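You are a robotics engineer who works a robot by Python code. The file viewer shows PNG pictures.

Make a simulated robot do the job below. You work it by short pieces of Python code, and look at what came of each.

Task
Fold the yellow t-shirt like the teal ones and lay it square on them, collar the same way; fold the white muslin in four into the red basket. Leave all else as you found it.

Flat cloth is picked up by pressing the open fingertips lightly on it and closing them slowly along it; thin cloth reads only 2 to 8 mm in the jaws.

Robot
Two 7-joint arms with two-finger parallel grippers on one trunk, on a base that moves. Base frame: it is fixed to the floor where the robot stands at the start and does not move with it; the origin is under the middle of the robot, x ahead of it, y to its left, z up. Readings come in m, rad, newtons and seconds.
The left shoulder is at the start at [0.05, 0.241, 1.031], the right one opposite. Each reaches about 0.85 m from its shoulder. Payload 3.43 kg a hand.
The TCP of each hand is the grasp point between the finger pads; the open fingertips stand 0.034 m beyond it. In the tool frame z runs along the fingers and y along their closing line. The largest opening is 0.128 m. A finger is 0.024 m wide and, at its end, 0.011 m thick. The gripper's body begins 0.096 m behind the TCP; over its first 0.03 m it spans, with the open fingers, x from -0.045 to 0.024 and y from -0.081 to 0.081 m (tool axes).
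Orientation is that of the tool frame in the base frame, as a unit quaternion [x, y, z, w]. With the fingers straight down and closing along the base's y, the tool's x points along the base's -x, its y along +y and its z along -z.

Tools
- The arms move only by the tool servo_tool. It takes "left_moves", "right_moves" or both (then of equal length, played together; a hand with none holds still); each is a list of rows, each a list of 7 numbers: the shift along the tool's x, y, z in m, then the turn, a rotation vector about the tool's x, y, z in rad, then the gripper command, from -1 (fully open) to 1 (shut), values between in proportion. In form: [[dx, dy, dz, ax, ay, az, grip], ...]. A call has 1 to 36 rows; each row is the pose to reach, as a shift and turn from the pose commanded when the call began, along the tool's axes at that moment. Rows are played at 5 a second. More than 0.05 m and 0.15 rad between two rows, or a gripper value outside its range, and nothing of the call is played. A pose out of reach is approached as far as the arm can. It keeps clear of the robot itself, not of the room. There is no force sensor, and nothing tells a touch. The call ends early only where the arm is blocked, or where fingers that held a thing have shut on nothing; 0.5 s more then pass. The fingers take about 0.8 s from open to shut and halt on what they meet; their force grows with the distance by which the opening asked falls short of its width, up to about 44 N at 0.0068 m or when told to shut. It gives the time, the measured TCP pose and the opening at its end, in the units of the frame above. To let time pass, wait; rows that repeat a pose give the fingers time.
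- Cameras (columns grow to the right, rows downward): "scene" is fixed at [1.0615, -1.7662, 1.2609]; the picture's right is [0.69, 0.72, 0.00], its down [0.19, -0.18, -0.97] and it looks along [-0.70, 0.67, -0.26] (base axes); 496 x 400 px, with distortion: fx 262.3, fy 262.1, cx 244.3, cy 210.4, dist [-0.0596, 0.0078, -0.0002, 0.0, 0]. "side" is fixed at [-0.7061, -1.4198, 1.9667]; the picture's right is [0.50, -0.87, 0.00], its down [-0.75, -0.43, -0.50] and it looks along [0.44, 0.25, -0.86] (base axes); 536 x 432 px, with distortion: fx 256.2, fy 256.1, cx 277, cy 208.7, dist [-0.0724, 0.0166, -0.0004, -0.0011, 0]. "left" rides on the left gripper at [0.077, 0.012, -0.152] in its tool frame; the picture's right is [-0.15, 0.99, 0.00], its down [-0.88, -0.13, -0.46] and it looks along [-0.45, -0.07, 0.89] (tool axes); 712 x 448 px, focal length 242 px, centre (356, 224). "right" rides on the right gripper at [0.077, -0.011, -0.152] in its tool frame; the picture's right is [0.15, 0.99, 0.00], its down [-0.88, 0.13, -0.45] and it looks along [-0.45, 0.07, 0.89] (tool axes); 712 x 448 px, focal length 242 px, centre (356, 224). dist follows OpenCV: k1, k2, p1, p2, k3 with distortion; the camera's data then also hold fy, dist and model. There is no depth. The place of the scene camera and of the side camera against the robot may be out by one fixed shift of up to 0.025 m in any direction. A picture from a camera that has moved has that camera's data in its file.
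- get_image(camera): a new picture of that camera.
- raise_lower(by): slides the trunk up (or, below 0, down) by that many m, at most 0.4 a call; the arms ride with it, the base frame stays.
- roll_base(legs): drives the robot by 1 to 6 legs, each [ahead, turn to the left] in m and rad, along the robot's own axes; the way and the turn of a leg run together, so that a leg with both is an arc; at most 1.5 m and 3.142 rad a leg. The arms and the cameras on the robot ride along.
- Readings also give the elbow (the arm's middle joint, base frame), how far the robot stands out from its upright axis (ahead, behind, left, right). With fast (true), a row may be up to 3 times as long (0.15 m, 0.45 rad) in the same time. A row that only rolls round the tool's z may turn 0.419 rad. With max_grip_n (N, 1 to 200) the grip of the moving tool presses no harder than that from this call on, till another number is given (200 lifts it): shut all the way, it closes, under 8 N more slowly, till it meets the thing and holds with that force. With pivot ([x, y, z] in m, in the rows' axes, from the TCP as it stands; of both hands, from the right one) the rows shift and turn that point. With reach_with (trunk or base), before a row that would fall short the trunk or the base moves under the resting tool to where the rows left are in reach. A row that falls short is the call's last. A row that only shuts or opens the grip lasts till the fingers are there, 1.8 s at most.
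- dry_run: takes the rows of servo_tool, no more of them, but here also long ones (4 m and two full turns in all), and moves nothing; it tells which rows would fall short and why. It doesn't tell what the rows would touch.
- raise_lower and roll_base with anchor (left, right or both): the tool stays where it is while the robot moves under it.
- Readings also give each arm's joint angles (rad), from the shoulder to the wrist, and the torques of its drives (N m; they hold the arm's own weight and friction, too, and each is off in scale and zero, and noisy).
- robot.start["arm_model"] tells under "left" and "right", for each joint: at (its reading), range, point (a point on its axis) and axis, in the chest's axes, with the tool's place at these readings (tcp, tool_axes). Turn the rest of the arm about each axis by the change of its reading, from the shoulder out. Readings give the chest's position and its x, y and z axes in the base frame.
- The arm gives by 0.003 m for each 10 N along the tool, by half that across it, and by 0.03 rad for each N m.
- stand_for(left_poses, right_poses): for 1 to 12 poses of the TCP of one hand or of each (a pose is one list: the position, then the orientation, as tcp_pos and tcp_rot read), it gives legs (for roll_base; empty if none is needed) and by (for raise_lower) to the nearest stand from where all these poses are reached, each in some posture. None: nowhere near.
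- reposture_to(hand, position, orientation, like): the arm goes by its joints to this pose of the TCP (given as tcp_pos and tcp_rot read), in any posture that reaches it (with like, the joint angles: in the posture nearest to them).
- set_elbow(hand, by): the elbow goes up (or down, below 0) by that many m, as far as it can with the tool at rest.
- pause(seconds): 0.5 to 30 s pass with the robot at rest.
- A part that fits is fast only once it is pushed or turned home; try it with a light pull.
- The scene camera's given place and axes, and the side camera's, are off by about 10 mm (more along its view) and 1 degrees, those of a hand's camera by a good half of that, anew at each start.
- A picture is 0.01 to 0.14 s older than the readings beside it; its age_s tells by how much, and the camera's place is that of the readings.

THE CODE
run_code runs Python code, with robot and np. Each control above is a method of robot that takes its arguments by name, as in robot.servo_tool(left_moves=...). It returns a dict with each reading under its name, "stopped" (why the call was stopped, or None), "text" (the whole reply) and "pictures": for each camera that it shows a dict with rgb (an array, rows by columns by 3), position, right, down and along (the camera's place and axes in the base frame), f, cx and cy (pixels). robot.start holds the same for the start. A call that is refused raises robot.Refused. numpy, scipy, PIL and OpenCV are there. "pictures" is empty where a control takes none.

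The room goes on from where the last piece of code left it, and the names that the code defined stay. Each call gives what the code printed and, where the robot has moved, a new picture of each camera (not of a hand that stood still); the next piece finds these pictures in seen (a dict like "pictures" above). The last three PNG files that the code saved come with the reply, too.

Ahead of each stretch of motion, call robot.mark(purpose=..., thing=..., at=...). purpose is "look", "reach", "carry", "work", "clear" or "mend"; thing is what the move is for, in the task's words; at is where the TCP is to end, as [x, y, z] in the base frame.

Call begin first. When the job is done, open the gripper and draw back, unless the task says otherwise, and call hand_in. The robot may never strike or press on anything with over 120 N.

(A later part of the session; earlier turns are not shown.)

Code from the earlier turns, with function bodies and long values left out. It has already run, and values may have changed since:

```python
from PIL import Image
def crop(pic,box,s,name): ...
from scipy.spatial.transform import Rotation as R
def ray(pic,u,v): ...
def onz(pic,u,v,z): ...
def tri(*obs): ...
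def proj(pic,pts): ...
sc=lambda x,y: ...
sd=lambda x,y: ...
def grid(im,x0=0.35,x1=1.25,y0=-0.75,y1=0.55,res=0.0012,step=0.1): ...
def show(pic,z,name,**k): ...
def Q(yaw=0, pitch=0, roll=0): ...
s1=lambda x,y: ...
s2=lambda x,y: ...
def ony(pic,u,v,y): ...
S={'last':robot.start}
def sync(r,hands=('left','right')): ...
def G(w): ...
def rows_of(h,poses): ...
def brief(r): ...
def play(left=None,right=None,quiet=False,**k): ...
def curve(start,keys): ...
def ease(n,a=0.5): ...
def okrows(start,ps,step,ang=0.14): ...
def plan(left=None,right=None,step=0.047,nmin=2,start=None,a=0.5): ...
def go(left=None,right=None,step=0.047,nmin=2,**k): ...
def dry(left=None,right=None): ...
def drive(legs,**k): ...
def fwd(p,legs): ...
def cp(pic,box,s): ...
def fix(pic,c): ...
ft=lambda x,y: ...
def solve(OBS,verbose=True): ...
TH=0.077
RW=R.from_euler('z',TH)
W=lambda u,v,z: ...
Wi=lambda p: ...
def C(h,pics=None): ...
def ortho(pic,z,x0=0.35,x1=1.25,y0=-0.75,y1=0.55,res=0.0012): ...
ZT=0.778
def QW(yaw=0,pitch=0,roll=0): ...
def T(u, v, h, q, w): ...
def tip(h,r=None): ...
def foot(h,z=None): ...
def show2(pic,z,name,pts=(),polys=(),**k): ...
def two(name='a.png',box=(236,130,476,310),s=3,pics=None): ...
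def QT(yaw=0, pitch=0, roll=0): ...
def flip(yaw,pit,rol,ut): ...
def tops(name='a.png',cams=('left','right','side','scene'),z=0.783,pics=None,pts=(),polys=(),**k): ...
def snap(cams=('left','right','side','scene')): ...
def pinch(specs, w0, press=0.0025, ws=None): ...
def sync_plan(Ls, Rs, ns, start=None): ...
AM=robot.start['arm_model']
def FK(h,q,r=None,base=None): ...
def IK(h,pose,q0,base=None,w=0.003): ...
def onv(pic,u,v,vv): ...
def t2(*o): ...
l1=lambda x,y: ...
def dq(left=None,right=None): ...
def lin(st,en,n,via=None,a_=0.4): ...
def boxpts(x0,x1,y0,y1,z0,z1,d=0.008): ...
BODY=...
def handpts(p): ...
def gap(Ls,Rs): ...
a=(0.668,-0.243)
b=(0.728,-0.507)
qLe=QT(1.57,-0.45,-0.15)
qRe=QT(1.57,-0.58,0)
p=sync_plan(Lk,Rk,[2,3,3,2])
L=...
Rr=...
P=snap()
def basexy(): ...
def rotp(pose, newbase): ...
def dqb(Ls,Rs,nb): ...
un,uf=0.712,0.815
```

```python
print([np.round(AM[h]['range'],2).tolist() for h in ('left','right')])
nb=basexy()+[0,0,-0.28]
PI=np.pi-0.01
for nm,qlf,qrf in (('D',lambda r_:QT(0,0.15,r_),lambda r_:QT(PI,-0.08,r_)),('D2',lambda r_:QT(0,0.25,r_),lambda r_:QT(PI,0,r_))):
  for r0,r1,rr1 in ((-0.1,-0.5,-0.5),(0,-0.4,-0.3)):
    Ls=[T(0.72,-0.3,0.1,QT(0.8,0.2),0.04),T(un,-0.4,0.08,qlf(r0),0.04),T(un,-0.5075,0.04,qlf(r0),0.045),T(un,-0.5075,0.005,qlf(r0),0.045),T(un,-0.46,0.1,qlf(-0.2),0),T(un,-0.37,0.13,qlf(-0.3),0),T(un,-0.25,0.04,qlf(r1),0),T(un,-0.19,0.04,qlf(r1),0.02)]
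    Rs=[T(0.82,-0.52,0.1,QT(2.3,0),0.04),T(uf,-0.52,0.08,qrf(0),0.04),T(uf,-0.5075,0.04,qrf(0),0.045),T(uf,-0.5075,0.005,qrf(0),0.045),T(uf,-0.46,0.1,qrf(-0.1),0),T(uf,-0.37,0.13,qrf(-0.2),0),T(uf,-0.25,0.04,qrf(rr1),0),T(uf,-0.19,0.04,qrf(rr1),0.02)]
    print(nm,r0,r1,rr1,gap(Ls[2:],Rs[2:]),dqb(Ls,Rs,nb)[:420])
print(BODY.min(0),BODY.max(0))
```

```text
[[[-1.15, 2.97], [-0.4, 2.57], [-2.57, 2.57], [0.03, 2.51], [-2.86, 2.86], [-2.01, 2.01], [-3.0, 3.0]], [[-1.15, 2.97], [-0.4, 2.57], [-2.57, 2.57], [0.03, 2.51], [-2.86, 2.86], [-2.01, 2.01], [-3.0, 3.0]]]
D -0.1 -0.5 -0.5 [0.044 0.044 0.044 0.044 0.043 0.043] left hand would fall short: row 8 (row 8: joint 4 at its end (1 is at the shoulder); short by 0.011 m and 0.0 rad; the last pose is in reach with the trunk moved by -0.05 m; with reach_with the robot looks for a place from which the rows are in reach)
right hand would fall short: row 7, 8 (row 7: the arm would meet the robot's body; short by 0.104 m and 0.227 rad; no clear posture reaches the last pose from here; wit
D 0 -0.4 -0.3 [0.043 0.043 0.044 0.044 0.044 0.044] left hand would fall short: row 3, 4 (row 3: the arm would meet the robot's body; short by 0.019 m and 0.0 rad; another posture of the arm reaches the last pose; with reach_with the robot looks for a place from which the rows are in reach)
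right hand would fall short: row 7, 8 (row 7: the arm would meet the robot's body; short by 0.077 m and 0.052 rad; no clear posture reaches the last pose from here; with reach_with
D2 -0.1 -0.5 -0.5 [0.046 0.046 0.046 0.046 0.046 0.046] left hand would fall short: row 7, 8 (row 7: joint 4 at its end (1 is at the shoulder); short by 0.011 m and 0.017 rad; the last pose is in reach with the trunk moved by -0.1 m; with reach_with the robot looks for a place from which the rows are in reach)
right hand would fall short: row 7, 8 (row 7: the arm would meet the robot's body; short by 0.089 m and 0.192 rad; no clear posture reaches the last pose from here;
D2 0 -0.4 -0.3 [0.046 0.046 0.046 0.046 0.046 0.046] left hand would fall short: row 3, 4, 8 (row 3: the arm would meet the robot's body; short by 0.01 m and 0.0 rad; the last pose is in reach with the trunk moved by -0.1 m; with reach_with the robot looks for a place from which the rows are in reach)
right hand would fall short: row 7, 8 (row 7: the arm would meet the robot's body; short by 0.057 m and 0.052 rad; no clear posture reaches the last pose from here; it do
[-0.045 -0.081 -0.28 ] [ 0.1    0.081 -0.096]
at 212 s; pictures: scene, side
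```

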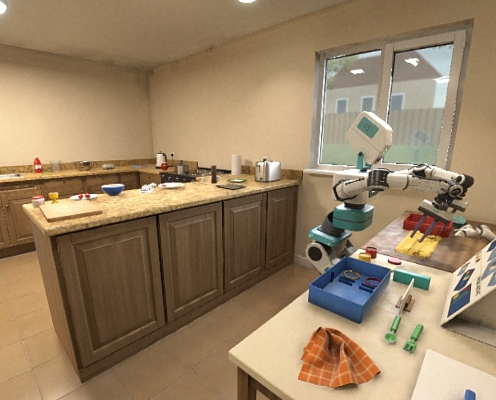

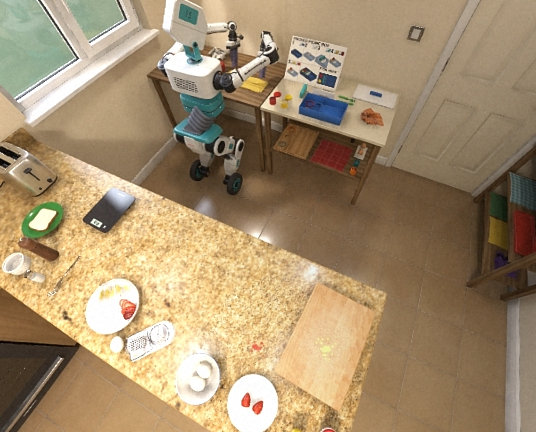

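```python
def short(t):
    import re
    return 'OK' if 'every row' in t else ' | '.join(re.findall(r'(left|right) hand would fall short: ([^(]*)\(([^;]*;[^;]*)',t) and [' '.join(x) for x in re.findall(r'(left|right) hand would fall short: ([^(]*)\(([^;]*;[^;]*)',t)] or [t[:200]])
def QQ(yaw,pitch,roll): return RW*R.from_euler('x',roll)*RW.inv()*QW(yaw,pitch)
for dl in (-0.22,-0.28,-0.35):
  nb=basexy()+[0,0,dl]
  for nm,yl,pl,yr,pr,rl,rr in (('C',-0.5,0.5,0,0,-0.2,-0.17),('C2',-0.3,0.45,0,0.05,-0.25,-0.2),('D',-0.3,0.3,PI,0.1,-0.25,-0.15),('D3',-0.3,0.35,PI,0.15,-0.25,-0.25)):
    Ls=[T(0.72,-0.3,0.1,QT(0.8,0.2),0.04),T(un,-0.4,0.08,QQ(yl,pl,0),0.04),T(un,-0.5075,0.04,QQ(yl,pl,0),0.045),T(un,-0.5075,0.005,QQ(yl,pl,0),0.045),T(un,-0.46,0.1,QQ(yl,pl,rl*.3),0),T(un,-0.37,0.13,QQ(yl,pl,rl*.6),0),T(un,-0.25,0.04,QQ(yl,pl,rl),0),T(un,-0.2,0.045,QQ(yl,pl,rl),0.02)]
    qrf=lambda r_:QT(yr,pr,r_)
    Rs=[T(0.82,-0.52,0.1,QT((yr+1.57)/2,0),0.04),T(uf,-0.52,0.08,qrf(0),0.04),T(uf,-0.5075,0.04,qrf(0),0.045),T(uf,-0.5075,0.005,qrf(0),0.045),T(uf,-0.46,0.1,qrf(rr*.3),0),T(uf,-0.37,0.13,qrf(rr*.6),0),T(uf,-0.25,0.04,qrf(rr),0),T(uf,-0.2,0.045,qrf(rr),0.02)]
    print(dl,nm,gap(Ls[2:],Rs[2:]).min(),short(dqb(Ls,Rs,nb)))
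```

```text
-0.22 C 0.027 left row 7, 8  row 7: joint 4 at its end (1 is at the shoulder); short by 0.033 m and 0.017 rad | right row 8  row 8: the arm would meet the robot's body; short by 0.039 m and 0.0 rad
-0.22 C2 0.016 left row 3, 4, 7, 8  row 3: the arm would meet the robot's body; short by 0.01 m and 0.0 rad | right row 8  row 8: the arm would meet the robot's body; short by 0.039 m and 0.0 rad
-0.22 D 0.017 left row 3, 4, 8  row 3: the arm would meet the robot's body; short by 0.01 m and 0.0 rad | right row 8  row 8: the arm would meet the robot's body; short by 0.017 m and 0.0 rad
-0.22 D3 0.016 left row 3, 4, 8  row 3: the arm would meet the robot's body; short by 0.008 m and 0.0 rad | right row 8  row 8: the arm would meet the robot's body; short by 0.041 m and 0.0 rad
-0.28 C 0.027 left row 7, 8  row 7: joint 4 at its end (1 is at the shoulder); short by 0.049 m and 0.035 rad | right row 7, 8  row 7: the arm would meet the robot's body; short by 0.01 m and 0.0 rad
-0.28 C2 0.016 left row 7, 8  row 7: joint 4 at its end (1 is at the shoulder); short by 0.033 m and 0.017 rad | right row 7, 8  row 7: the arm would meet the robot's body; short by 0.01 m and 0.0 rad
-0.28 D 0.017 left row 8  row 8: joint 4 at its end (1 is at the shoulder); short by 0.035 m and 0.0 rad | right row 8  row 8: the arm would meet the robot's body; short by 0.042 m and 0.0 rad
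-0.28 D3 0.016 left row 7, 8  row 7: joint 4 at its end (1 is at the shoulder); short by 0.005 m and 0.0 rad | right row 7, 8  row 7: the arm would meet the robot's body; short by 0.016 m and 0.017 rad
-0.35 C 0.027 left row 7, 8  row 7: joint 4 at its end (1 is at the shoulder); short by 0.068 m and 0.035 rad | right row 7, 8  row 7: the arm would meet the robot's body; short by 0.056 m and 0.017 rad
-0.35 C2 0.016 left row 7, 8  row 7: joint 4 at its end (1 is at the shoulder); short by 0.052 m and 0.052 rad | right row 7, 8  row 7: the arm would meet the robot's body; short by 0.048 m and 0.017 rad
-0.35 D 0.017 left row 7, 8  row 7: joint 4 at its end (1 is at the shoulder); short by 0.011 m and 0.017 rad | right row 7, 8  row 7: the arm would meet the robot's body; short by 0.028 m and 0.017 rad
-0.35 D3 0.016 left row 7, 8  row 7: joint 4 at its end (1 is at the shoulder); short by 0.027 m and 0.017 rad | right row 7, 8  row 7: the arm would meet the robot's body; short by 0.048 m and 0.035 rad
at 212 s; pictures: scene, side
```

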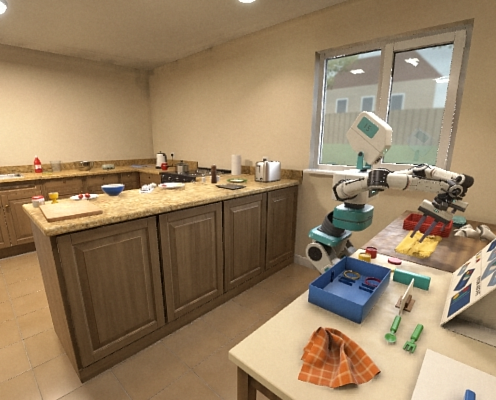

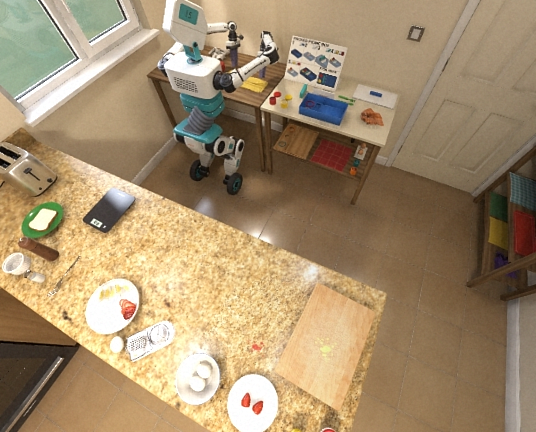

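```python
def BW(u,v,hd):
    p=W(u,v,0);return np.array([p[0],p[1],hd+TH])
def elbows(Ls,Rs,nb,q0=None):
    out={}
    for h,ks in (('left',Ls),('right',Rs)):
        q=np.array((q0 or {}).get(h,S['last'][h+'_joint angles']));es=[]
        for k in ks:
            q,e=IK(h,k,q,base=(*nb,1.03));es.append(Wi(FK(h,q,base=(*nb,1.03))[2][3]))
        out[h]=(np.round(es[-1],3),np.round(q,2),round(e,4))
    return out
for bv in (0.0,0.05,0.1):
 for hd in (0.4,0.55,0.7):
  nb=BW(0.34,bv,hd)
  for nm,yl,pl,yr,pr,rl in (('C',0.3,0.55,0,0.2,0.1),('D',0.3,0.4,PI,0.25,0.1),('D0',0.3,0.3,PI,0.15,0.0)):
    Ls=[T(0.78,0.2,0.25,QQ(0.8,pl*.6,rl),0),T(0.805,0.17,0.24,QQ(yl,pl,rl),0),T(0.805,0.27,0.12,QQ(yl,pl,rl),0),T(0.805,0.36,0.05,QQ(yl,pl,rl),0),T(0.805,0.39,0.06,QQ(yl,pl,rl+.15),0.02)]
    Rs=[T(0.95,0.0,0.25,QT((yr+1.57)/2,0.2),0),T(0.92,0.17,0.24,QT(yr,pr,rl),0),T(0.92,0.27,0.12,QT(yr,pr,rl),0),T(0.92,0.36,0.05,QT(yr,pr,rl),0),T(0.92,0.39,0.06,QT(yr,pr,rl+.15),0.02)]
    e=elbows(Ls[:4],Rs[:4],nb)
    print(bv,hd,nm,gap(Ls[1:],Rs[1:]).min(),e['left'][0],short(dqb(Ls,Rs,nb)))
```

```text
0.0 0.4 C 0.012 [0.453 0.481 1.146] right row 4, 5  row 4: the arm would meet the robot's body; short by 0.107 m and 0.0 rad
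0.0 0.4 D 0.017 [0.466 0.474 1.141] right row 4, 5  row 4: the arm would meet the robot's body; short by 0.089 m and 0.0 rad
0.0 0.4 D0 0.02 [0.467 0.481 1.123] right row 3, 4, 5  row 3: the arm would meet the robot's body; short by 0.083 m and 0.0 rad
0.0 0.55 C 0.012 [0.435 0.455 1.151] right row 4, 5  row 4: the arm is stretched; short by 0.029 m and 0.0 rad
0.0 0.55 D 0.017 [0.45  0.446 1.145] right row 4, 5  row 4: the arm is stretched; short by 0.016 m and 0.0 rad
0.0 0.55 D0 0.02 [0.454 0.451 1.126] right row 4, 5  row 4: the arm is stretched; short by 0.083 m and 0.0 rad
0.0 0.7 C 0.012 [0.418 0.425 1.153] left row 1, 2  row 1: the arm would meet the robot's body; short by 0.079 m and 0.576 rad
0.0 0.7 D 0.017 [0.434 0.414 1.145] left row 1, 2, 3  row 1: the arm would meet the robot's body; short by 0.085 m and 0.593 rad
0.0 0.7 D0 0.02 [0.441 0.415 1.126] left row 1, 2  row 1: the arm would meet the robot's body; short by 0.078 m and 0.559 rad | right row 4, 5  row 4: joint 4 at its end (1 is at the shoulder); short by 0.015 m and 0.0 rad
0.05 0.4 C 0.012 [0.48  0.502 1.161] right row 4, 5  row 4: the arm would meet the robot's body; short by 0.031 m and 0.0 rad
0.05 0.4 D 0.017 [0.489 0.498 1.153] right row 4, 5  row 4: the arm would meet the robot's body; short by 0.017 m and 0.0 rad
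0.05 0.4 D0 0.02 [0.488 0.51  1.134] right row 4, 5  row 4: the arm would meet the robot's body; short by 0.082 m and 0.0 rad
0.05 0.55 C 0.012 [0.458 0.476 1.166] left row 1, 2  row 1: the arm would meet the robot's body; short by 0.033 m and 0.227 rad
0.05 0.55 D 0.017 [0.468 0.47  1.157] left row 1, 2  row 1: the arm would meet the robot's body; short by 0.041 m and 0.279 rad
0.05 0.55 D0 0.02 [0.47  0.48  1.137] right row 4  row 4: the arm is stretched; short by 0.008 m and 0.0 rad
0.05 0.7 C 0.012 [0.437 0.466 1.136] left row 1, 2, 3  row 1: the arm would meet the robot's body; short by 0.121 m and 0.785 rad
0.05 0.7 D 0.017 [0.45  0.454 1.129] left row 1, 2, 3  row 1: the arm would meet the robot's body; short by 0.121 m and 0.768 rad
0.05 0.7 D0 0.02 [0.454 0.453 1.122] left row 1, 2, 3  row 1: the arm would meet the robot's body; short by 0.112 m and 0.698 rad
0.1 0.4 C 0.012 [0.505 0.513 1.177] OK
0.1 0.4 D 0.017 [0.511 0.514 1.167] OK
0.1 0.4 D0 0.02 [0.508 0.532 1.146] right row 4, 5  row 4: the arm is stretched; short by 0.008 m and 0.0 rad
0.1 0.55 C 0.012 [0.482 0.51  1.148] left row 1, 2, 3  row 1: the arm would meet the robot's body; short by 0.095 m and 0.576 rad
0.1 0.55 D 0.017 [0.491 0.505 1.139] left row 1, 2, 3  row 1: the arm would meet the robot's body; short by 0.095 m and 0.559 rad
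0.1 0.55 D0 0.02 [0.487 0.503 1.15 ] left row 1, 2, 3  row 1: the arm would meet the robot's body; short by 0.082 m and 0.489 rad
0.1 0.7 C 0.012 [0.455 0.473 1.166] left row 1, 2, 3  row 1: the arm would meet the robot's body; short by 0.157 m and 0.873 rad
0.1 0.7 D 0.017 [0.465 0.466 1.156] left row 1, 2, 3, 4  row 1: the arm would meet the robot's body; short by 0.156 m and 0.855 rad | right row 4  row 4: the arm would meet the other arm; short by 0.088 m and 0.0 rad
0.1 0.7 D0 0.02 [0.467 0.474 1.14 ] left row 1, 2, 3  row 1: the arm would meet the robot's body; short by 0.138 m and 0.733 rad
at 212 s; pictures: scene, side
```

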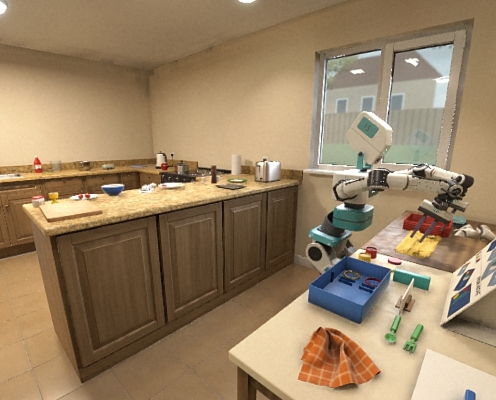

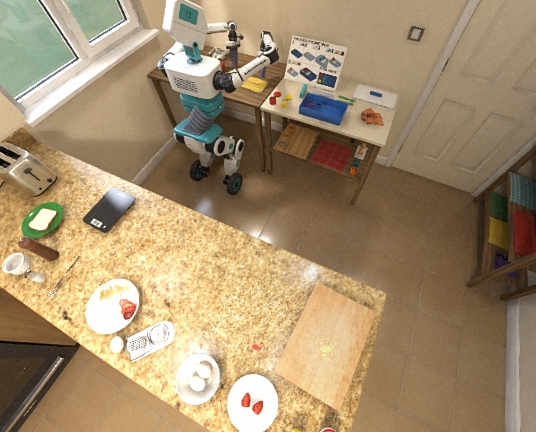

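```python
for bv in (-0.04,0.0,0.04):
 for hd in (0.3,0.4,0.5):
  nb=BW(0.34,bv,hd)
  for nm,yl,pl,yr,pr,rl in (('C',0.0,0.5,0,0.15,0.55),('D',0.0,0.3,PI,0.15,0.55)):
    Ls=[T(0.78,0.2,0.25,QQ(0.8,pl*.6,rl*.5),0),T(0.805,0.38,0.24,QQ(yl,pl,rl+0.1),0),T(0.805,0.38,0.19,QQ(yl,pl,rl+0.1),0),T(0.805,0.3,0.14,QQ(yl,pl,rl),0),T(0.805,0.235,0.06,QQ(yl,pl,rl),0),T(0.805,0.18,0.06,QQ(yl,pl,rl),0.02)]
    Rs=[T(0.95,0.0,0.25,QT((yr+1.57)/2,0.2,rl*.5),0),T(0.92,0.38,0.24,QT(yr,pr,rl+.1),0),T(0.92,0.38,0.19,QT(yr,pr,rl+.1),0),T(0.92,0.3,0.14,QT(yr,pr,rl),0),T(0.92,0.235,0.06,QT(yr,pr,rl),0),T(0.92,0.18,0.06,QT(yr,pr,rl),0.02)]
    e=elbows(Ls[:3],Rs[:3],nb)
    print(bv,hd,nm,gap(Ls[1:],Rs[1:]).min(),e['left'][0],short(dqb(Ls,Rs,nb)))
```

```text
-0.04 0.3 C 0.022 [0.445 0.422 1.211] right row 2, 3, 4  row 2: the arm is stretched; short by 0.136 m and 0.349 rad
-0.04 0.3 D 0.043 [0.481 0.395 1.213] right row 2, 3, 4  row 2: the arm would meet the robot's body; short by 0.108 m and 0.244 rad
-0.04 0.4 C 0.022 [0.434 0.404 1.218] right row 2, 3  row 2: the arm would meet the robot's body; short by 0.072 m and 0.192 rad
-0.04 0.4 D 0.043 [0.47  0.376 1.216] right row 2, 3  row 2: the arm is stretched; short by 0.058 m and 0.122 rad
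-0.04 0.5 C 0.022 [0.423 0.386 1.221] right row 2  row 2: the arm would meet the robot's body; short by 0.014 m and 0.035 rad
-0.04 0.5 D 0.043 [0.459 0.356 1.216] right row 2  row 2: the arm is stretched; short by 0.011 m and 0.017 rad
0.0 0.3 C 0.022 [0.464 0.44  1.221] right row 2, 3  row 2: the arm is stretched; short by 0.068 m and 0.175 rad
0.0 0.3 D 0.043 [0.496 0.414 1.219] right row 2, 3  row 2: the arm would meet the robot's body; short by 0.052 m and 0.122 rad
0.0 0.4 C 0.022 [0.45  0.423 1.227] right row 2  row 2: the arm would meet the robot's body; short by 0.006 m and 0.017 rad
0.0 0.4 D 0.043 [0.483 0.395 1.221] OK
0.0 0.5 C 0.022 [0.437 0.405 1.229] OK
0.0 0.5 D 0.043 [0.47  0.375 1.221] OK
0.04 0.3 C 0.022 [0.482 0.455 1.231] OK
0.04 0.3 D 0.043 [0.511 0.429 1.225] OK
0.04 0.4 C 0.022 [0.466 0.438 1.234] OK
0.04 0.4 D 0.043 [0.496 0.411 1.226] OK
0.04 0.5 C 0.022 [0.451 0.42  1.235] left row 1, 2  row 1: the arm would meet the robot's body; short by 0.049 m and 0.384 rad
0.04 0.5 D 0.043 [0.481 0.391 1.225] left row 1, 2, 6  row 1: the arm would meet the robot's body; short by 0.055 m and 0.401 rad
at 212 s; pictures: scene, side
```

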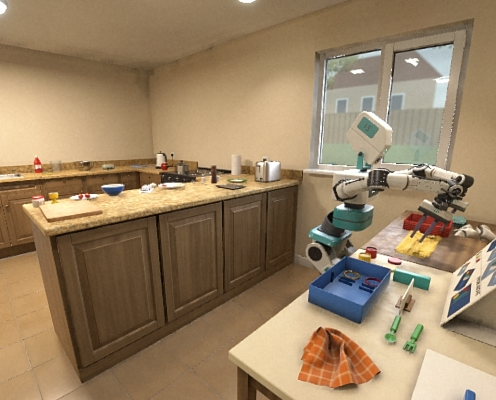

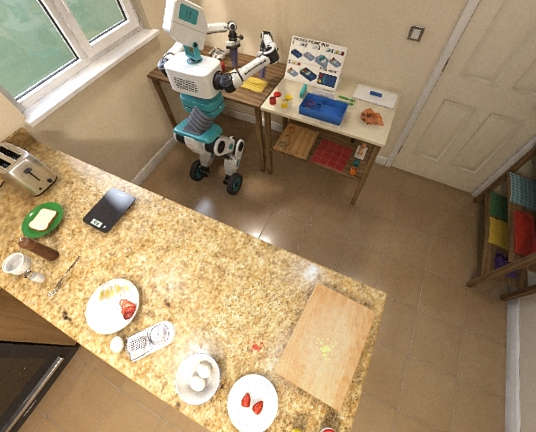

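```python
un,uf=0.712,0.812
for dl in (-0.3,-0.35,-0.4):
  nb=basexy()+[0,0,dl]
  for yl,pl,pr in ((0,0.15,0),(-0.15,0.2,0)):
    Ls=[T(0.72,-0.3,0.1,QT(0.8,0.2),0.04),T(un,-0.4,0.08,QQ(yl,pl,0),0.04),T(un,-0.5075,0.04,QQ(yl,pl,0),0.045),T(un,-0.5075,0.005,QQ(yl,pl,0),0.045),T(un,-0.46,0.1,QQ(yl,pl,-.1),0),T(un,-0.38,0.14,QQ(yl,pl,-.2),0)]
    qrf=lambda r_:QT(PI,pr,r_)
    Rs=[T(0.82,-0.52,0.1,QT(2.3,0),0.04),T(uf,-0.52,0.08,qrf(0),0.04),T(uf,-0.5075,0.04,qrf(0),0.045),T(uf,-0.5075,0.005,qrf(0),0.045),T(uf,-0.46,0.1,qrf(-.1),0),T(uf,-0.38,0.14,qrf(-.2),0)]
    print(dl,yl,pl,gap(Ls[2:],Rs[2:]).min(),short(dqb(Ls,Rs,nb)))
for dl in (0,0.1,0.2):
  nb=basexy()+[0,0,dl]
  for rl in (-0.35,-0.5):
    yl,pl,pr=0,0.15,0
    qrf=lambda r_:QT(PI,pr,r_)
    Ls=[T(0.72,-0.3,0.1,QT(0.8,0.2),0.04),T(un,-0.38,0.14,QQ(yl,pl,-.2),0),T(un,-0.3,0.11,QQ(yl,pl,rl),0),T(un,-0.24,0.04,QQ(yl,pl,rl),0),T(un,-0.18,0.045,QQ(yl,pl,rl),0.02),T(un,-0.205,0.005,QQ(yl,pl,-0.15),0.05),T(un,-0.35,0.2,QQ(yl,pl,0),0.0)]
    Rs=[T(0.82,-0.52,0.1,QT(2.3,0),0.04),T(uf,-0.38,0.14,qrf(-.2),0),T(uf,-0.3,0.11,qrf(rl),0),T(uf,-0.24,0.04,qrf(rl),0),T(uf,-0.18,0.045,qrf(rl),0.02),T(uf+0.015,-0.215,0.005,qrf(-0.15),0.05),T(uf+0.015,-0.35,0.2,qrf(0),0.0)]
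    print(dl,rl,gap(Ls[1:],Rs[1:]).min(),short(dqb(Ls,Rs,nb)))
```

```text
-0.3 0 0.15 0.03 OK
-0.3 -0.15 0.2 0.026 OK
-0.35 0 0.15 0.03 OK
-0.35 -0.15 0.2 0.026 OK
-0.4 0 0.15 0.03 OK
-0.4 -0.15 0.2 0.026 OK
0 -0.35 0.03 right row 5  row 5: the arm would meet the robot's body; short by 0.014 m and 0.0 rad
0 -0.5 0.03 right row 5, 6  row 5: the arm would meet the robot's body; short by 0.058 m and 0.0 rad
0.1 -0.35 0.03 OK
0.1 -0.5 0.03 right row 5  row 5: the arm would meet the robot's body; short by 0.015 m and 0.0 rad
0.2 -0.35 0.03 left row 7  row 7: the arm would meet the robot's body; short by 0.037 m and 0.017 rad
0.2 -0.5 0.03 left row 7  row 7: the arm would meet the robot's body; short by 0.035 m and 0.017 rad
at 212 s; pictures: scene, side
```

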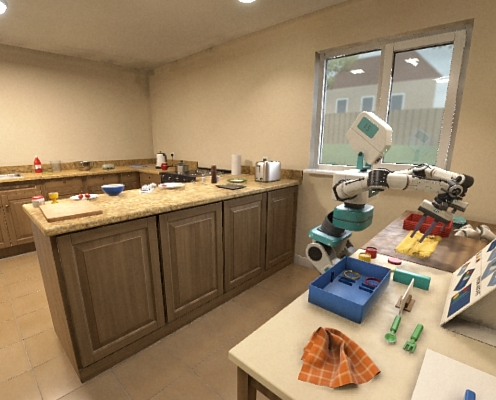

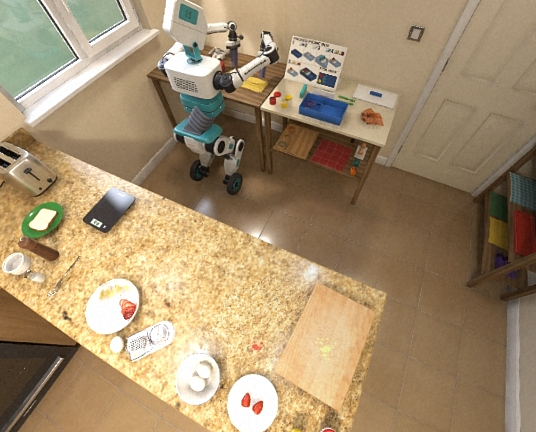

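```python
nb=basexy()+[0,0,-0.3]
ql=QT(0,0.15,0); qr=QT(PI,0,0)
Lh=rotp(T(un,-0.5075,0.05,ql,0.05),nb); Rh=rotp(T(uf,-0.5075,0.05,qr,0.05),nb)
p=plan(left=[T(0.765,-0.29,0.08,QT(0.9,0.0,-0.03),0.045),Lh],right=[T(0.86,-0.46,0.08,QT(2.5,-0.12),0.045),Rh])
print(len(p['left']),gap(p['left'],p['right']),dq(**p))
```

```text
18 [0.127 0.118 0.109 0.104 0.101 0.102 0.093 0.081 0.068 0.046 0.019 0.005 0.003 0.004 0.005 0.009 0.019 0.03 ] every row is in reach
at 212 s; pictures: scene, side
```

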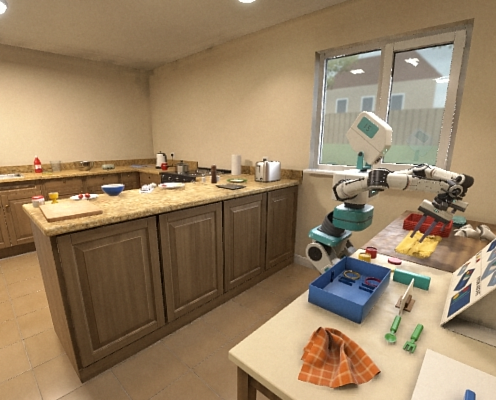

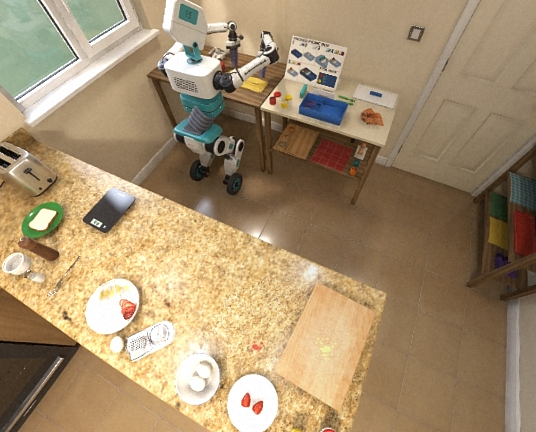

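```python
p=sync_plan([T(0.755,-0.28,0.08,QT(0.62,0.08,-0.0),0.047),Lh],[T(0.865,-0.47,0.08,QT(3.1,-0.06),0.047),Rh],[13,4])
print(len(p['left']),gap(p['left'],p['right']),dq(**p))
```

```text
17 [0.124 0.117 0.114 0.116 0.12  0.114 0.105 0.096 0.089 0.082 0.075 0.066 0.057 0.028 0.005 0.01  0.03 ] every row is in reach
at 212 s; pictures: scene, side
```

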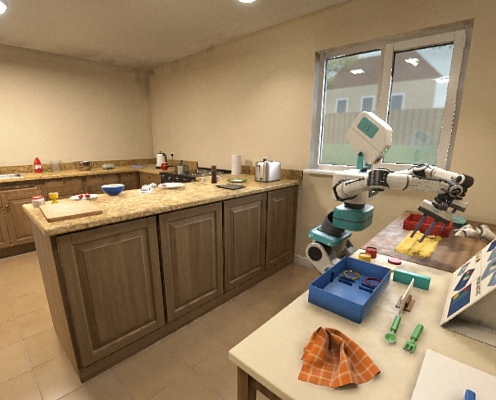

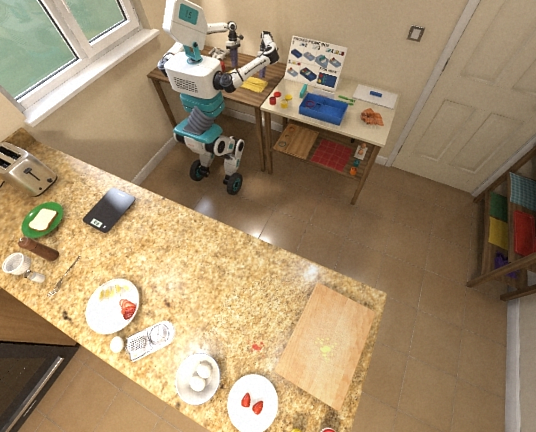

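```python
p=sync_plan([rotp(T(un-0.015,-0.44,0.075,QT(0.2,0.13),0.047),nb),Lh],[rotp(T(uf+0.03,-0.57,0.075,QT(PI-0.25,-0.03),0.047),nb),Rh],[13,3])
g_=gap(p['left'],p['right']);t_=dq(**p);print(len(p['left']),g_,t_)
if g_.min()>0.02 and 'every row' in t_:
    robot.mark(purpose='reach',thing='yellow t-shirt',at=list(map(float,W(un,-0.5075,ZT+0.04))))
    r=play(**p)
    r=drive([[0,-0.3]])
    print(tip('left'),tip('right'))
    P=snap()
    tops('a.png',cams=('left','right'),pics=P,z=0.785,x0=0.55,x1=0.95,y0=-0.62,y1=-0.3,res=0.0006,polys=[foot('left')[:4],foot('left')[4:],foot('right')[:4],foot('right')[4:]])
    Image.fromarray(np.vstack([P['left']['rgb'],P['right']['rgb']])).save('b.png')
```

```text
16 [0.122 0.117 0.117 0.123 0.128 0.121 0.116 0.107 0.093 0.081 0.074 0.071 0.073 0.065 0.046 0.03 ] every row is in reach
t 216.2 stopped None
  left [ 0.7977 -0.3267  0.8614] err [-0.0003 -0.0001 -0.0002] w 0.0488 elbow [0.678, -0.053, 1.097] q [1.806, -0.305, -1.635, 1.129, -1.456, 1.573, -1.421]
  right [ 0.8956 -0.2877  0.8623] err [-0.0001  0.0002  0.0003] w 0.0488 elbow [0.715, -0.529, 1.111] q [1.869, 0.415, -1.819, 1.372, 1.862, -1.504, -2.517]
  base [0.3572, -0.2099, 0.083] chest [0.358, -0.2083, 1.0304]
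t 217.6 stopped None
  left [ 0.7442 -0.4499  0.8615] err [0. 0. 0.] w 0.0488 elbow [0.711, -0.152, 1.097] q [1.808, -0.3, -1.635, 1.136, -1.457, 1.567, -1.415]
  right [ 0.8484 -0.4413  0.8621] err [0. 0. 0.] w 0.0488 elbow [0.606, -0.62, 1.111] q [1.868, 0.417, -1.817, 1.372, 1.862, -1.504, -2.515]
  base [0.356, -0.2088, -0.214] chest [0.3582, -0.2082, 1.0304]
[ 0.7125 -0.5059  0.0499] [ 0.812  -0.5051  0.0501]
at 218 s; pictures: scene, right, left, side, a.png, b.png
```

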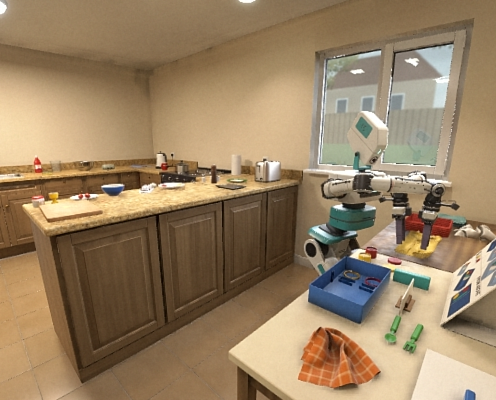

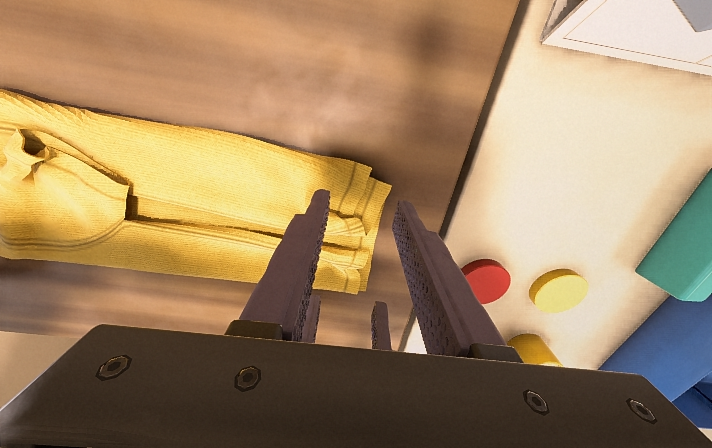

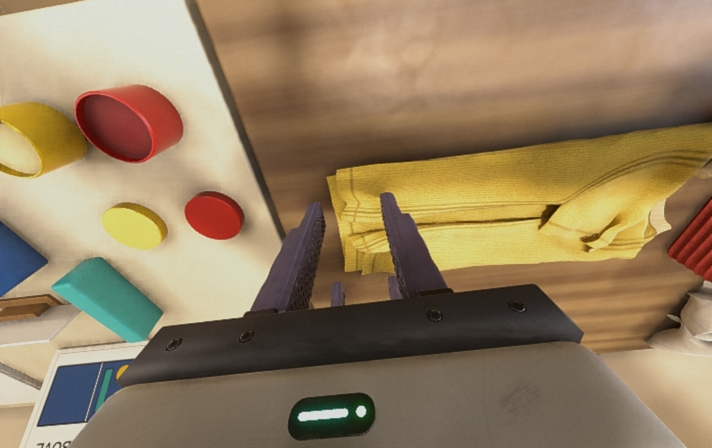

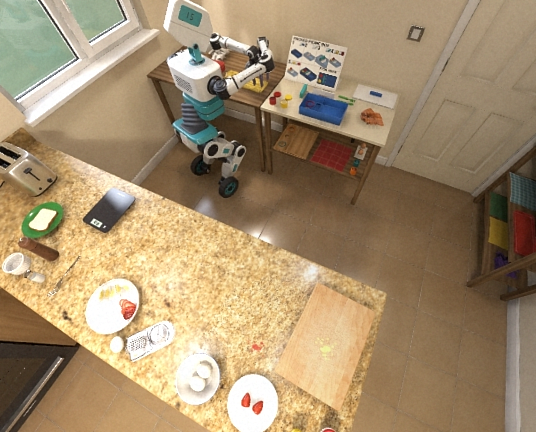

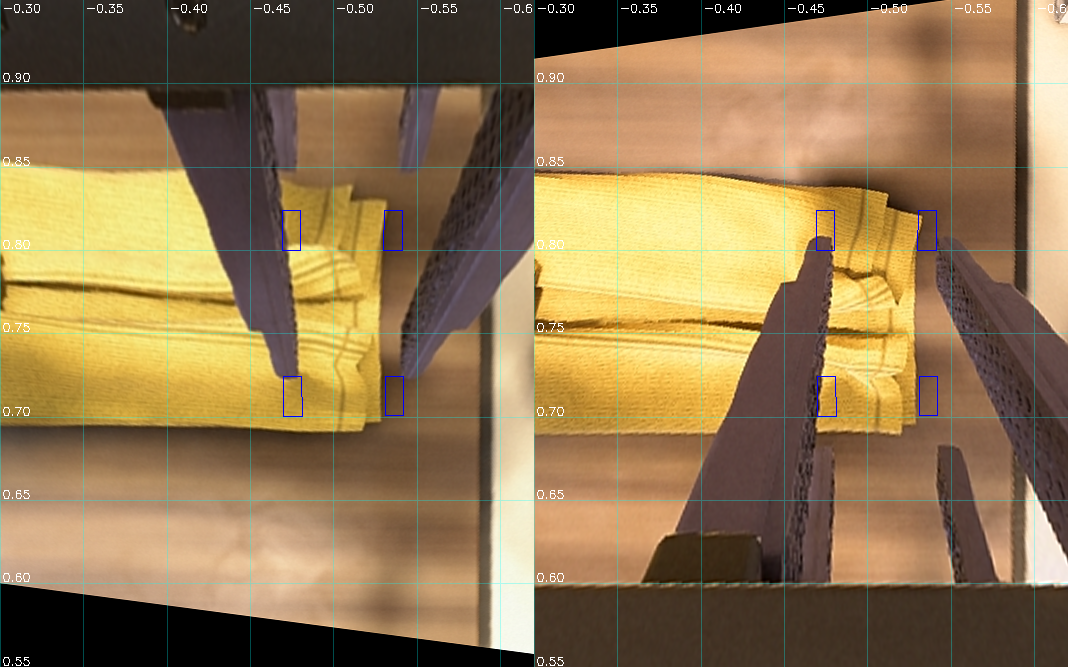

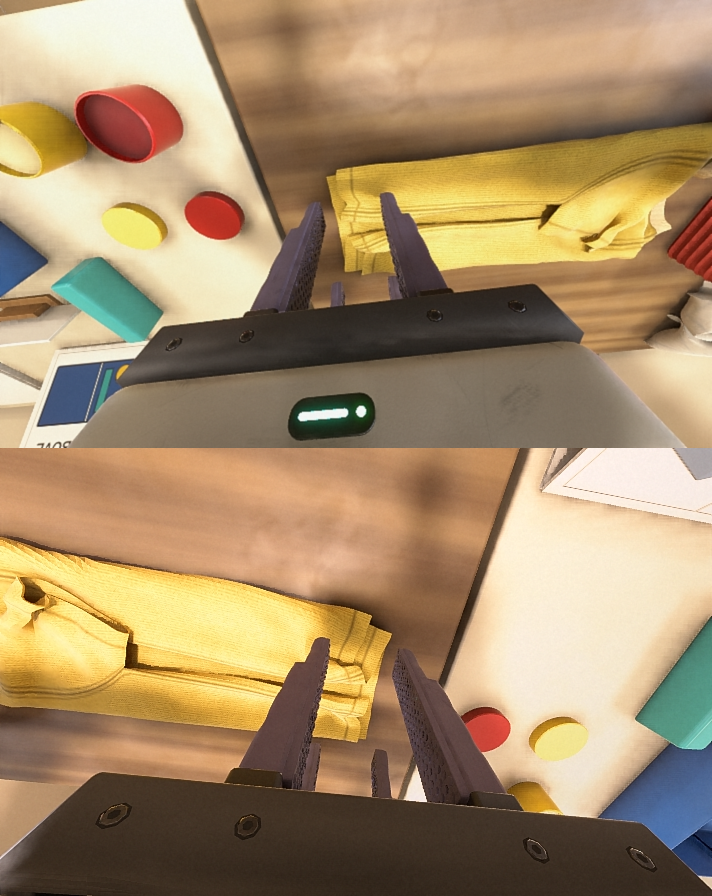

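```python
ql=QT(0,0.15,0.03); qr=QT(PI,0,0.04)
a=(0.713,-0.510); b=(0.814,-0.509)
L=[T(*a,0.028,ql,0.047),T(*a,0.012,ql,0.047),T(*a,0.004,ql,0.047),T(*a,0.004,ql,0.047),T(*a,0.004,ql,0.03),T(*a,0.004,ql,0.015),T(*a,0.004,ql,0)]
Rr=[T(*b,0.028,qr,0.052),T(*b,0.011,qr,0.052),T(*b,0.0025,qr,0.052),T(*b,0.0025,qr,0.052),T(*b,0.0025,qr,0.033),T(*b,0.0025,qr,0.016),T(*b,0.0025,qr,0)]
t_=dq(L,Rr);print(t_,gap(L,Rr))
if 'every row' in t_:
    r=play(left=L,right=Rr)
    P=snap()
    two('a.png',pics=P)
    tops('b.png',cams=('left','right'),pics=P,z=0.785,x0=0.6,x1=0.95,y0=-0.6,y1=-0.1,res=0.0008)
```

```text
left hand would fall short: row 1, 2, 3, 4, 5, 6, 7 (row 1: the arm would meet the robot's body; short by 0.021 m and 0.035 rad; no clear posture reaches the last pose from here; it does with the tool turned by [-0.262, -0.017, -0.035] rad about the base axes; with reach_with the robot looks for a place from which the rows are in reach) [0.03 0.03 0.03 0.03 0.03 0.03 0.03]
at 218 s; pictures: scene, side
```

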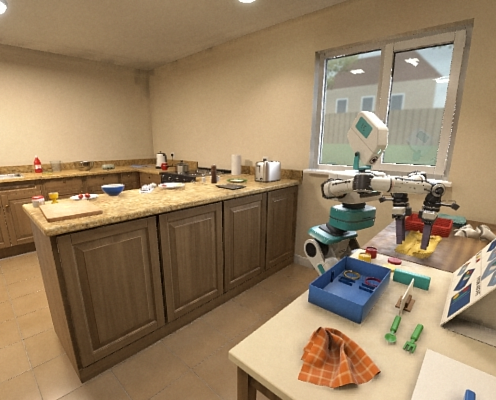

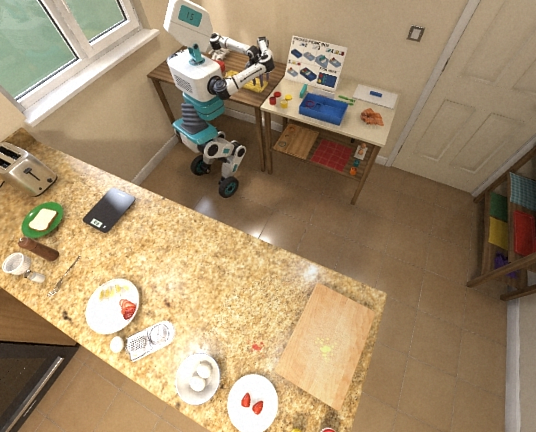

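```python
for pl,rl in ((0.15,0),(0.25,0),(0.25,0.02),(0.15,-0.01),(0.25,-0.01),(0.15,-0.02),(0.3,0.0)):
    ql=QT(0,pl,rl)
    L=[T(*a,0.028,ql,0.047),T(*a,0.012,ql,0.047),T(*a,0.004,ql,0.047),T(*a,0.004,ql,0)]
    print(pl,rl,short(dq(L)))
```

```text
0.15 0 left row 1  row 1: the arm would meet the robot's body; short by 0.011 m and 0.0 rad
0.25 0 left row 1, 2, 3, 4  row 1: the arm would meet the robot's body; short by 0.02 m and 0.087 rad
0.25 0.02 left row 1, 2, 3, 4  row 1: the arm would meet the robot's body; short by 0.022 m and 0.105 rad
0.15 -0.01 OK
0.25 -0.01 left row 1, 2, 3, 4  row 1: the arm would meet the robot's body; short by 0.019 m and 0.087 rad
0.15 -0.02 OK
0.3 0.0 left row 1, 2, 3, 4  row 1: the arm would meet the robot's body; short by 0.022 m and 0.14 rad
at 218 s; pictures: scene, side
```

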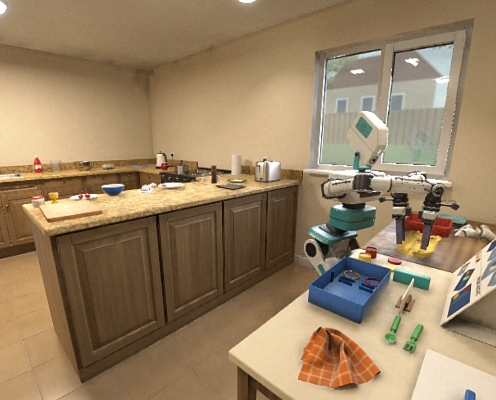

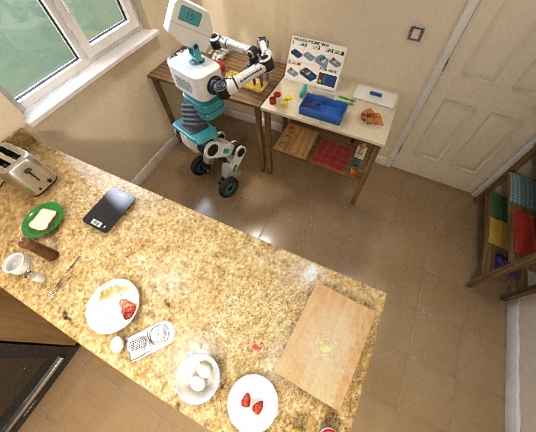

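```python
ql=QT(0,0.11,0.0); qr=QT(PI,-0.02,0.04)
L=[T(a[0],-0.507,0.028,ql,0.047),T(*a,0.012,ql,0.047),T(*a,0.0035,ql,0.047),T(*a,0.0035,ql,0.047),T(a[0],-0.508,0.0035,ql,0.03),T(a[0],-0.506,0.0035,ql,0.015),T(a[0],-0.505,0.0035,ql,0)]
Rr=[T(*b,0.028,qr,0.052),T(*b,0.011,qr,0.052),T(*b,0.0025,qr,0.052),T(*b,0.0025,qr,0.052),T(b[0],-0.507,0.0025,qr,0.033),T(b[0],-0.505,0.0025,qr,0.016),T(b[0],-0.503,0.0025,qr,0)]
t_=dq(L,Rr);print(t_,gap(L,Rr))
if 'every row' in t_:
    r=play(left=L,right=Rr)
    P=snap()
    two('a.png',pics=P)
    tops('b.png',cams=('left','right'),pics=P,z=0.785,x0=0.6,x1=0.95,y0=-0.6,y1=-0.1,res=0.0008)
```

```text
every row is in reach [0.028 0.028 0.028 0.028 0.028 0.028 0.028]
t 219.4 stopped None
  left [ 0.7452 -0.4498  0.8189] err [-0.0008 -0.0009  0.0036] w 0.0051 elbow [0.718, -0.153, 1.061] q [1.679, -0.295, -1.627, 1.124, -1.552, 1.557, -1.436]
  right [ 0.8509 -0.441   0.8177] err [-0.0002 -0.0008  0.0032] w 0.0047 elbow [0.6119, -0.622, 1.084] q [1.773, 0.417, -1.822, 1.347, 1.833, -1.445, -2.539]
  base [0.356, -0.2089, -0.214] chest [0.3573, -0.2082, 1.0304]
at 220 s; pictures: scene, right, left, side, a.png, b.png
```

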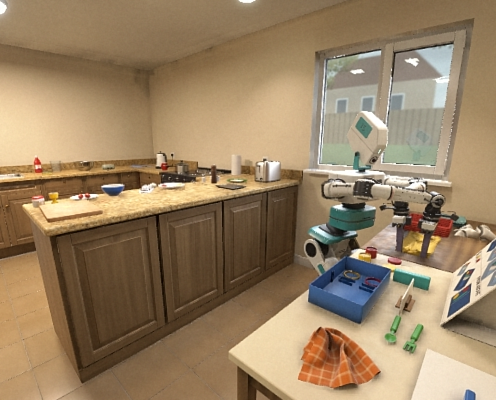

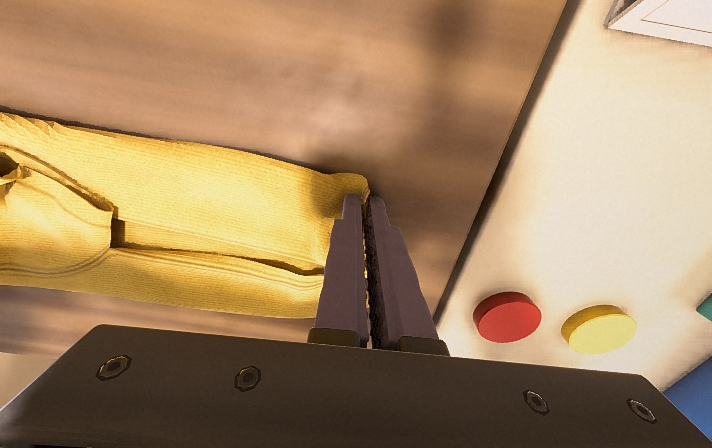

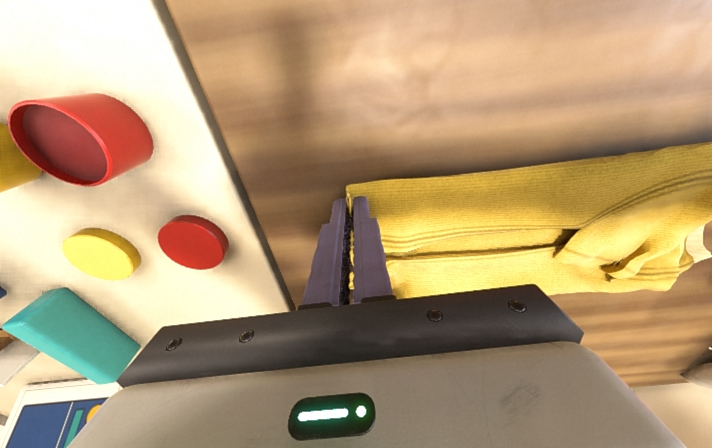

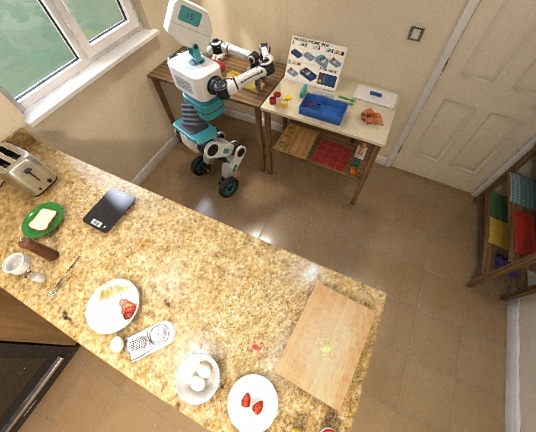

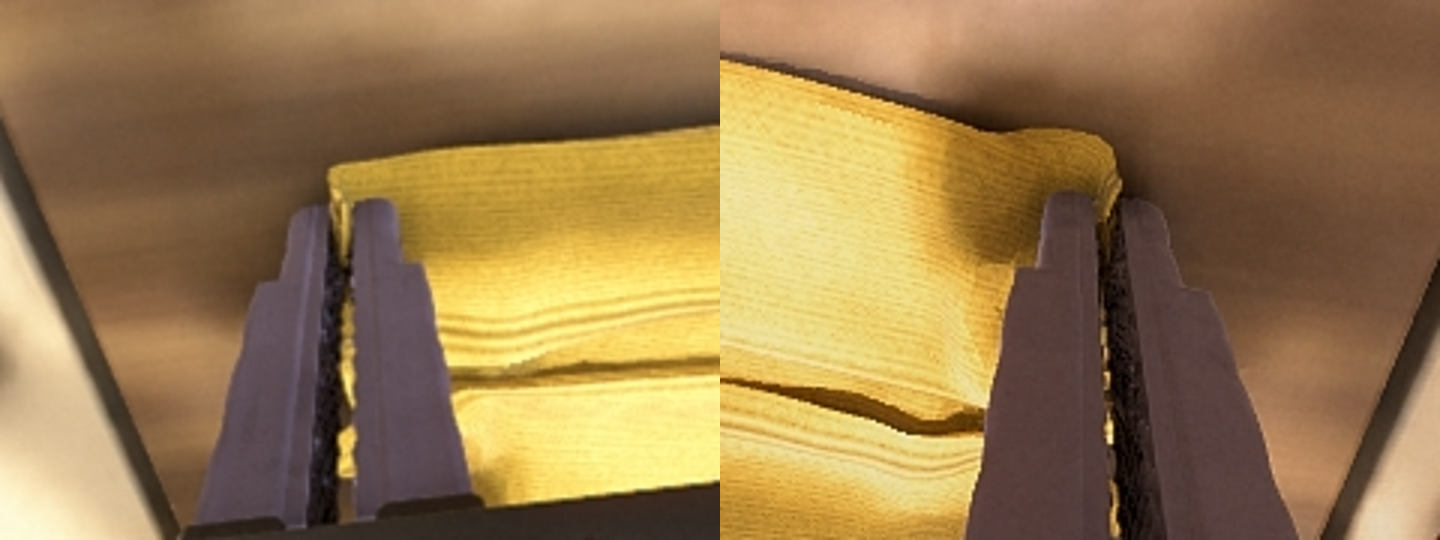

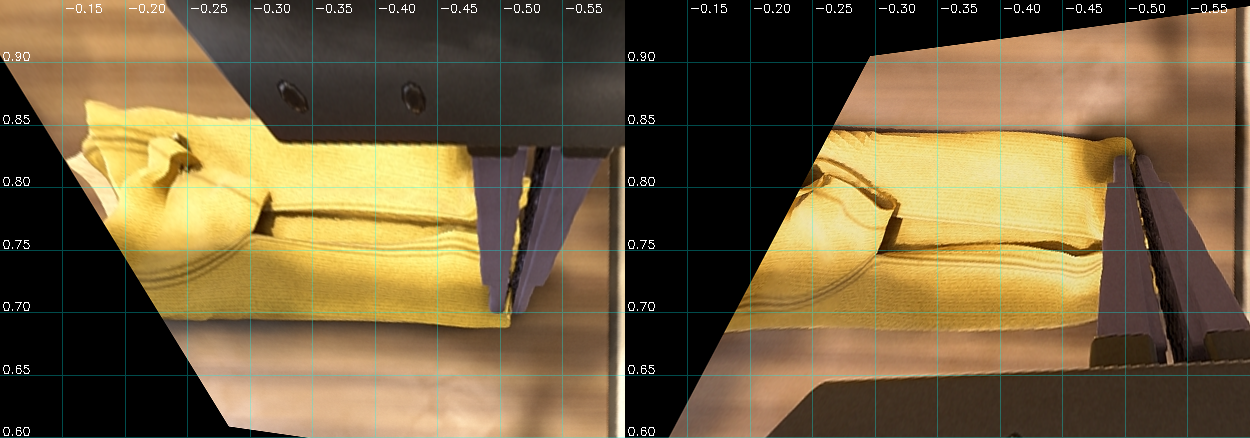

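```python
robot.mark(purpose='work',thing='yellow t-shirt',at=list(map(float,W(0.713,-0.22,ZT+0.07))))
un,uf=0.713,0.816
QL=lambda r_,p_=0.13:QT(0,p_,r_); QR=lambda r_,p_=-0.01:QT(PI,p_,r_)
p=sync_plan([T(un,-0.495,0.04,QL(-0.04,0.11),0),T(un,-0.45,0.098,QL(-0.14),0),T(un,-0.365,0.124,QL(-0.27),0)],
            [T(uf-0.001,-0.494,0.04,QR(-0.01),0),T(uf,-0.45,0.098,QR(-0.12),0),T(uf,-0.365,0.124,QR(-0.25),0)],[2,2,3])
t_=dq(**p);print(t_,gap(p['left'],p['right']))
if 'every row' in t_:
    r=play(**p)
    P=snap()
    Image.fromarray(np.vstack([P['left']['rgb'],P['right']['rgb']])).save('b.png')
    crop(P['scene'],(370,190,470,280),8,'a.png')
```

```text
every row is in reach [0.028 0.028 0.029 0.031 0.031 0.031 0.031]
t 221.9 stopped None
  left [ 0.7332 -0.3011  0.935 ] err [-0.0007 -0.0007  0.0005] w 0.0044 elbow [0.759, 0.046, 1.103] q [1.808, 0.37, -1.375, 1.946, -1.466, 1.539, -1.222]
  right [ 0.841  -0.2935  0.9347] err [-0.0004 -0.0008 -0.0002] w 0.0046 elbow [0.639, -0.46, 1.156] q [2.011, -0.119, -1.794, 1.051, 1.922, -1.754, -2.32]
  base [0.356, -0.2089, -0.214] chest [0.3581, -0.2085, 1.0298]
at 222 s; pictures: scene, right, left, side, b.png, a.png
```

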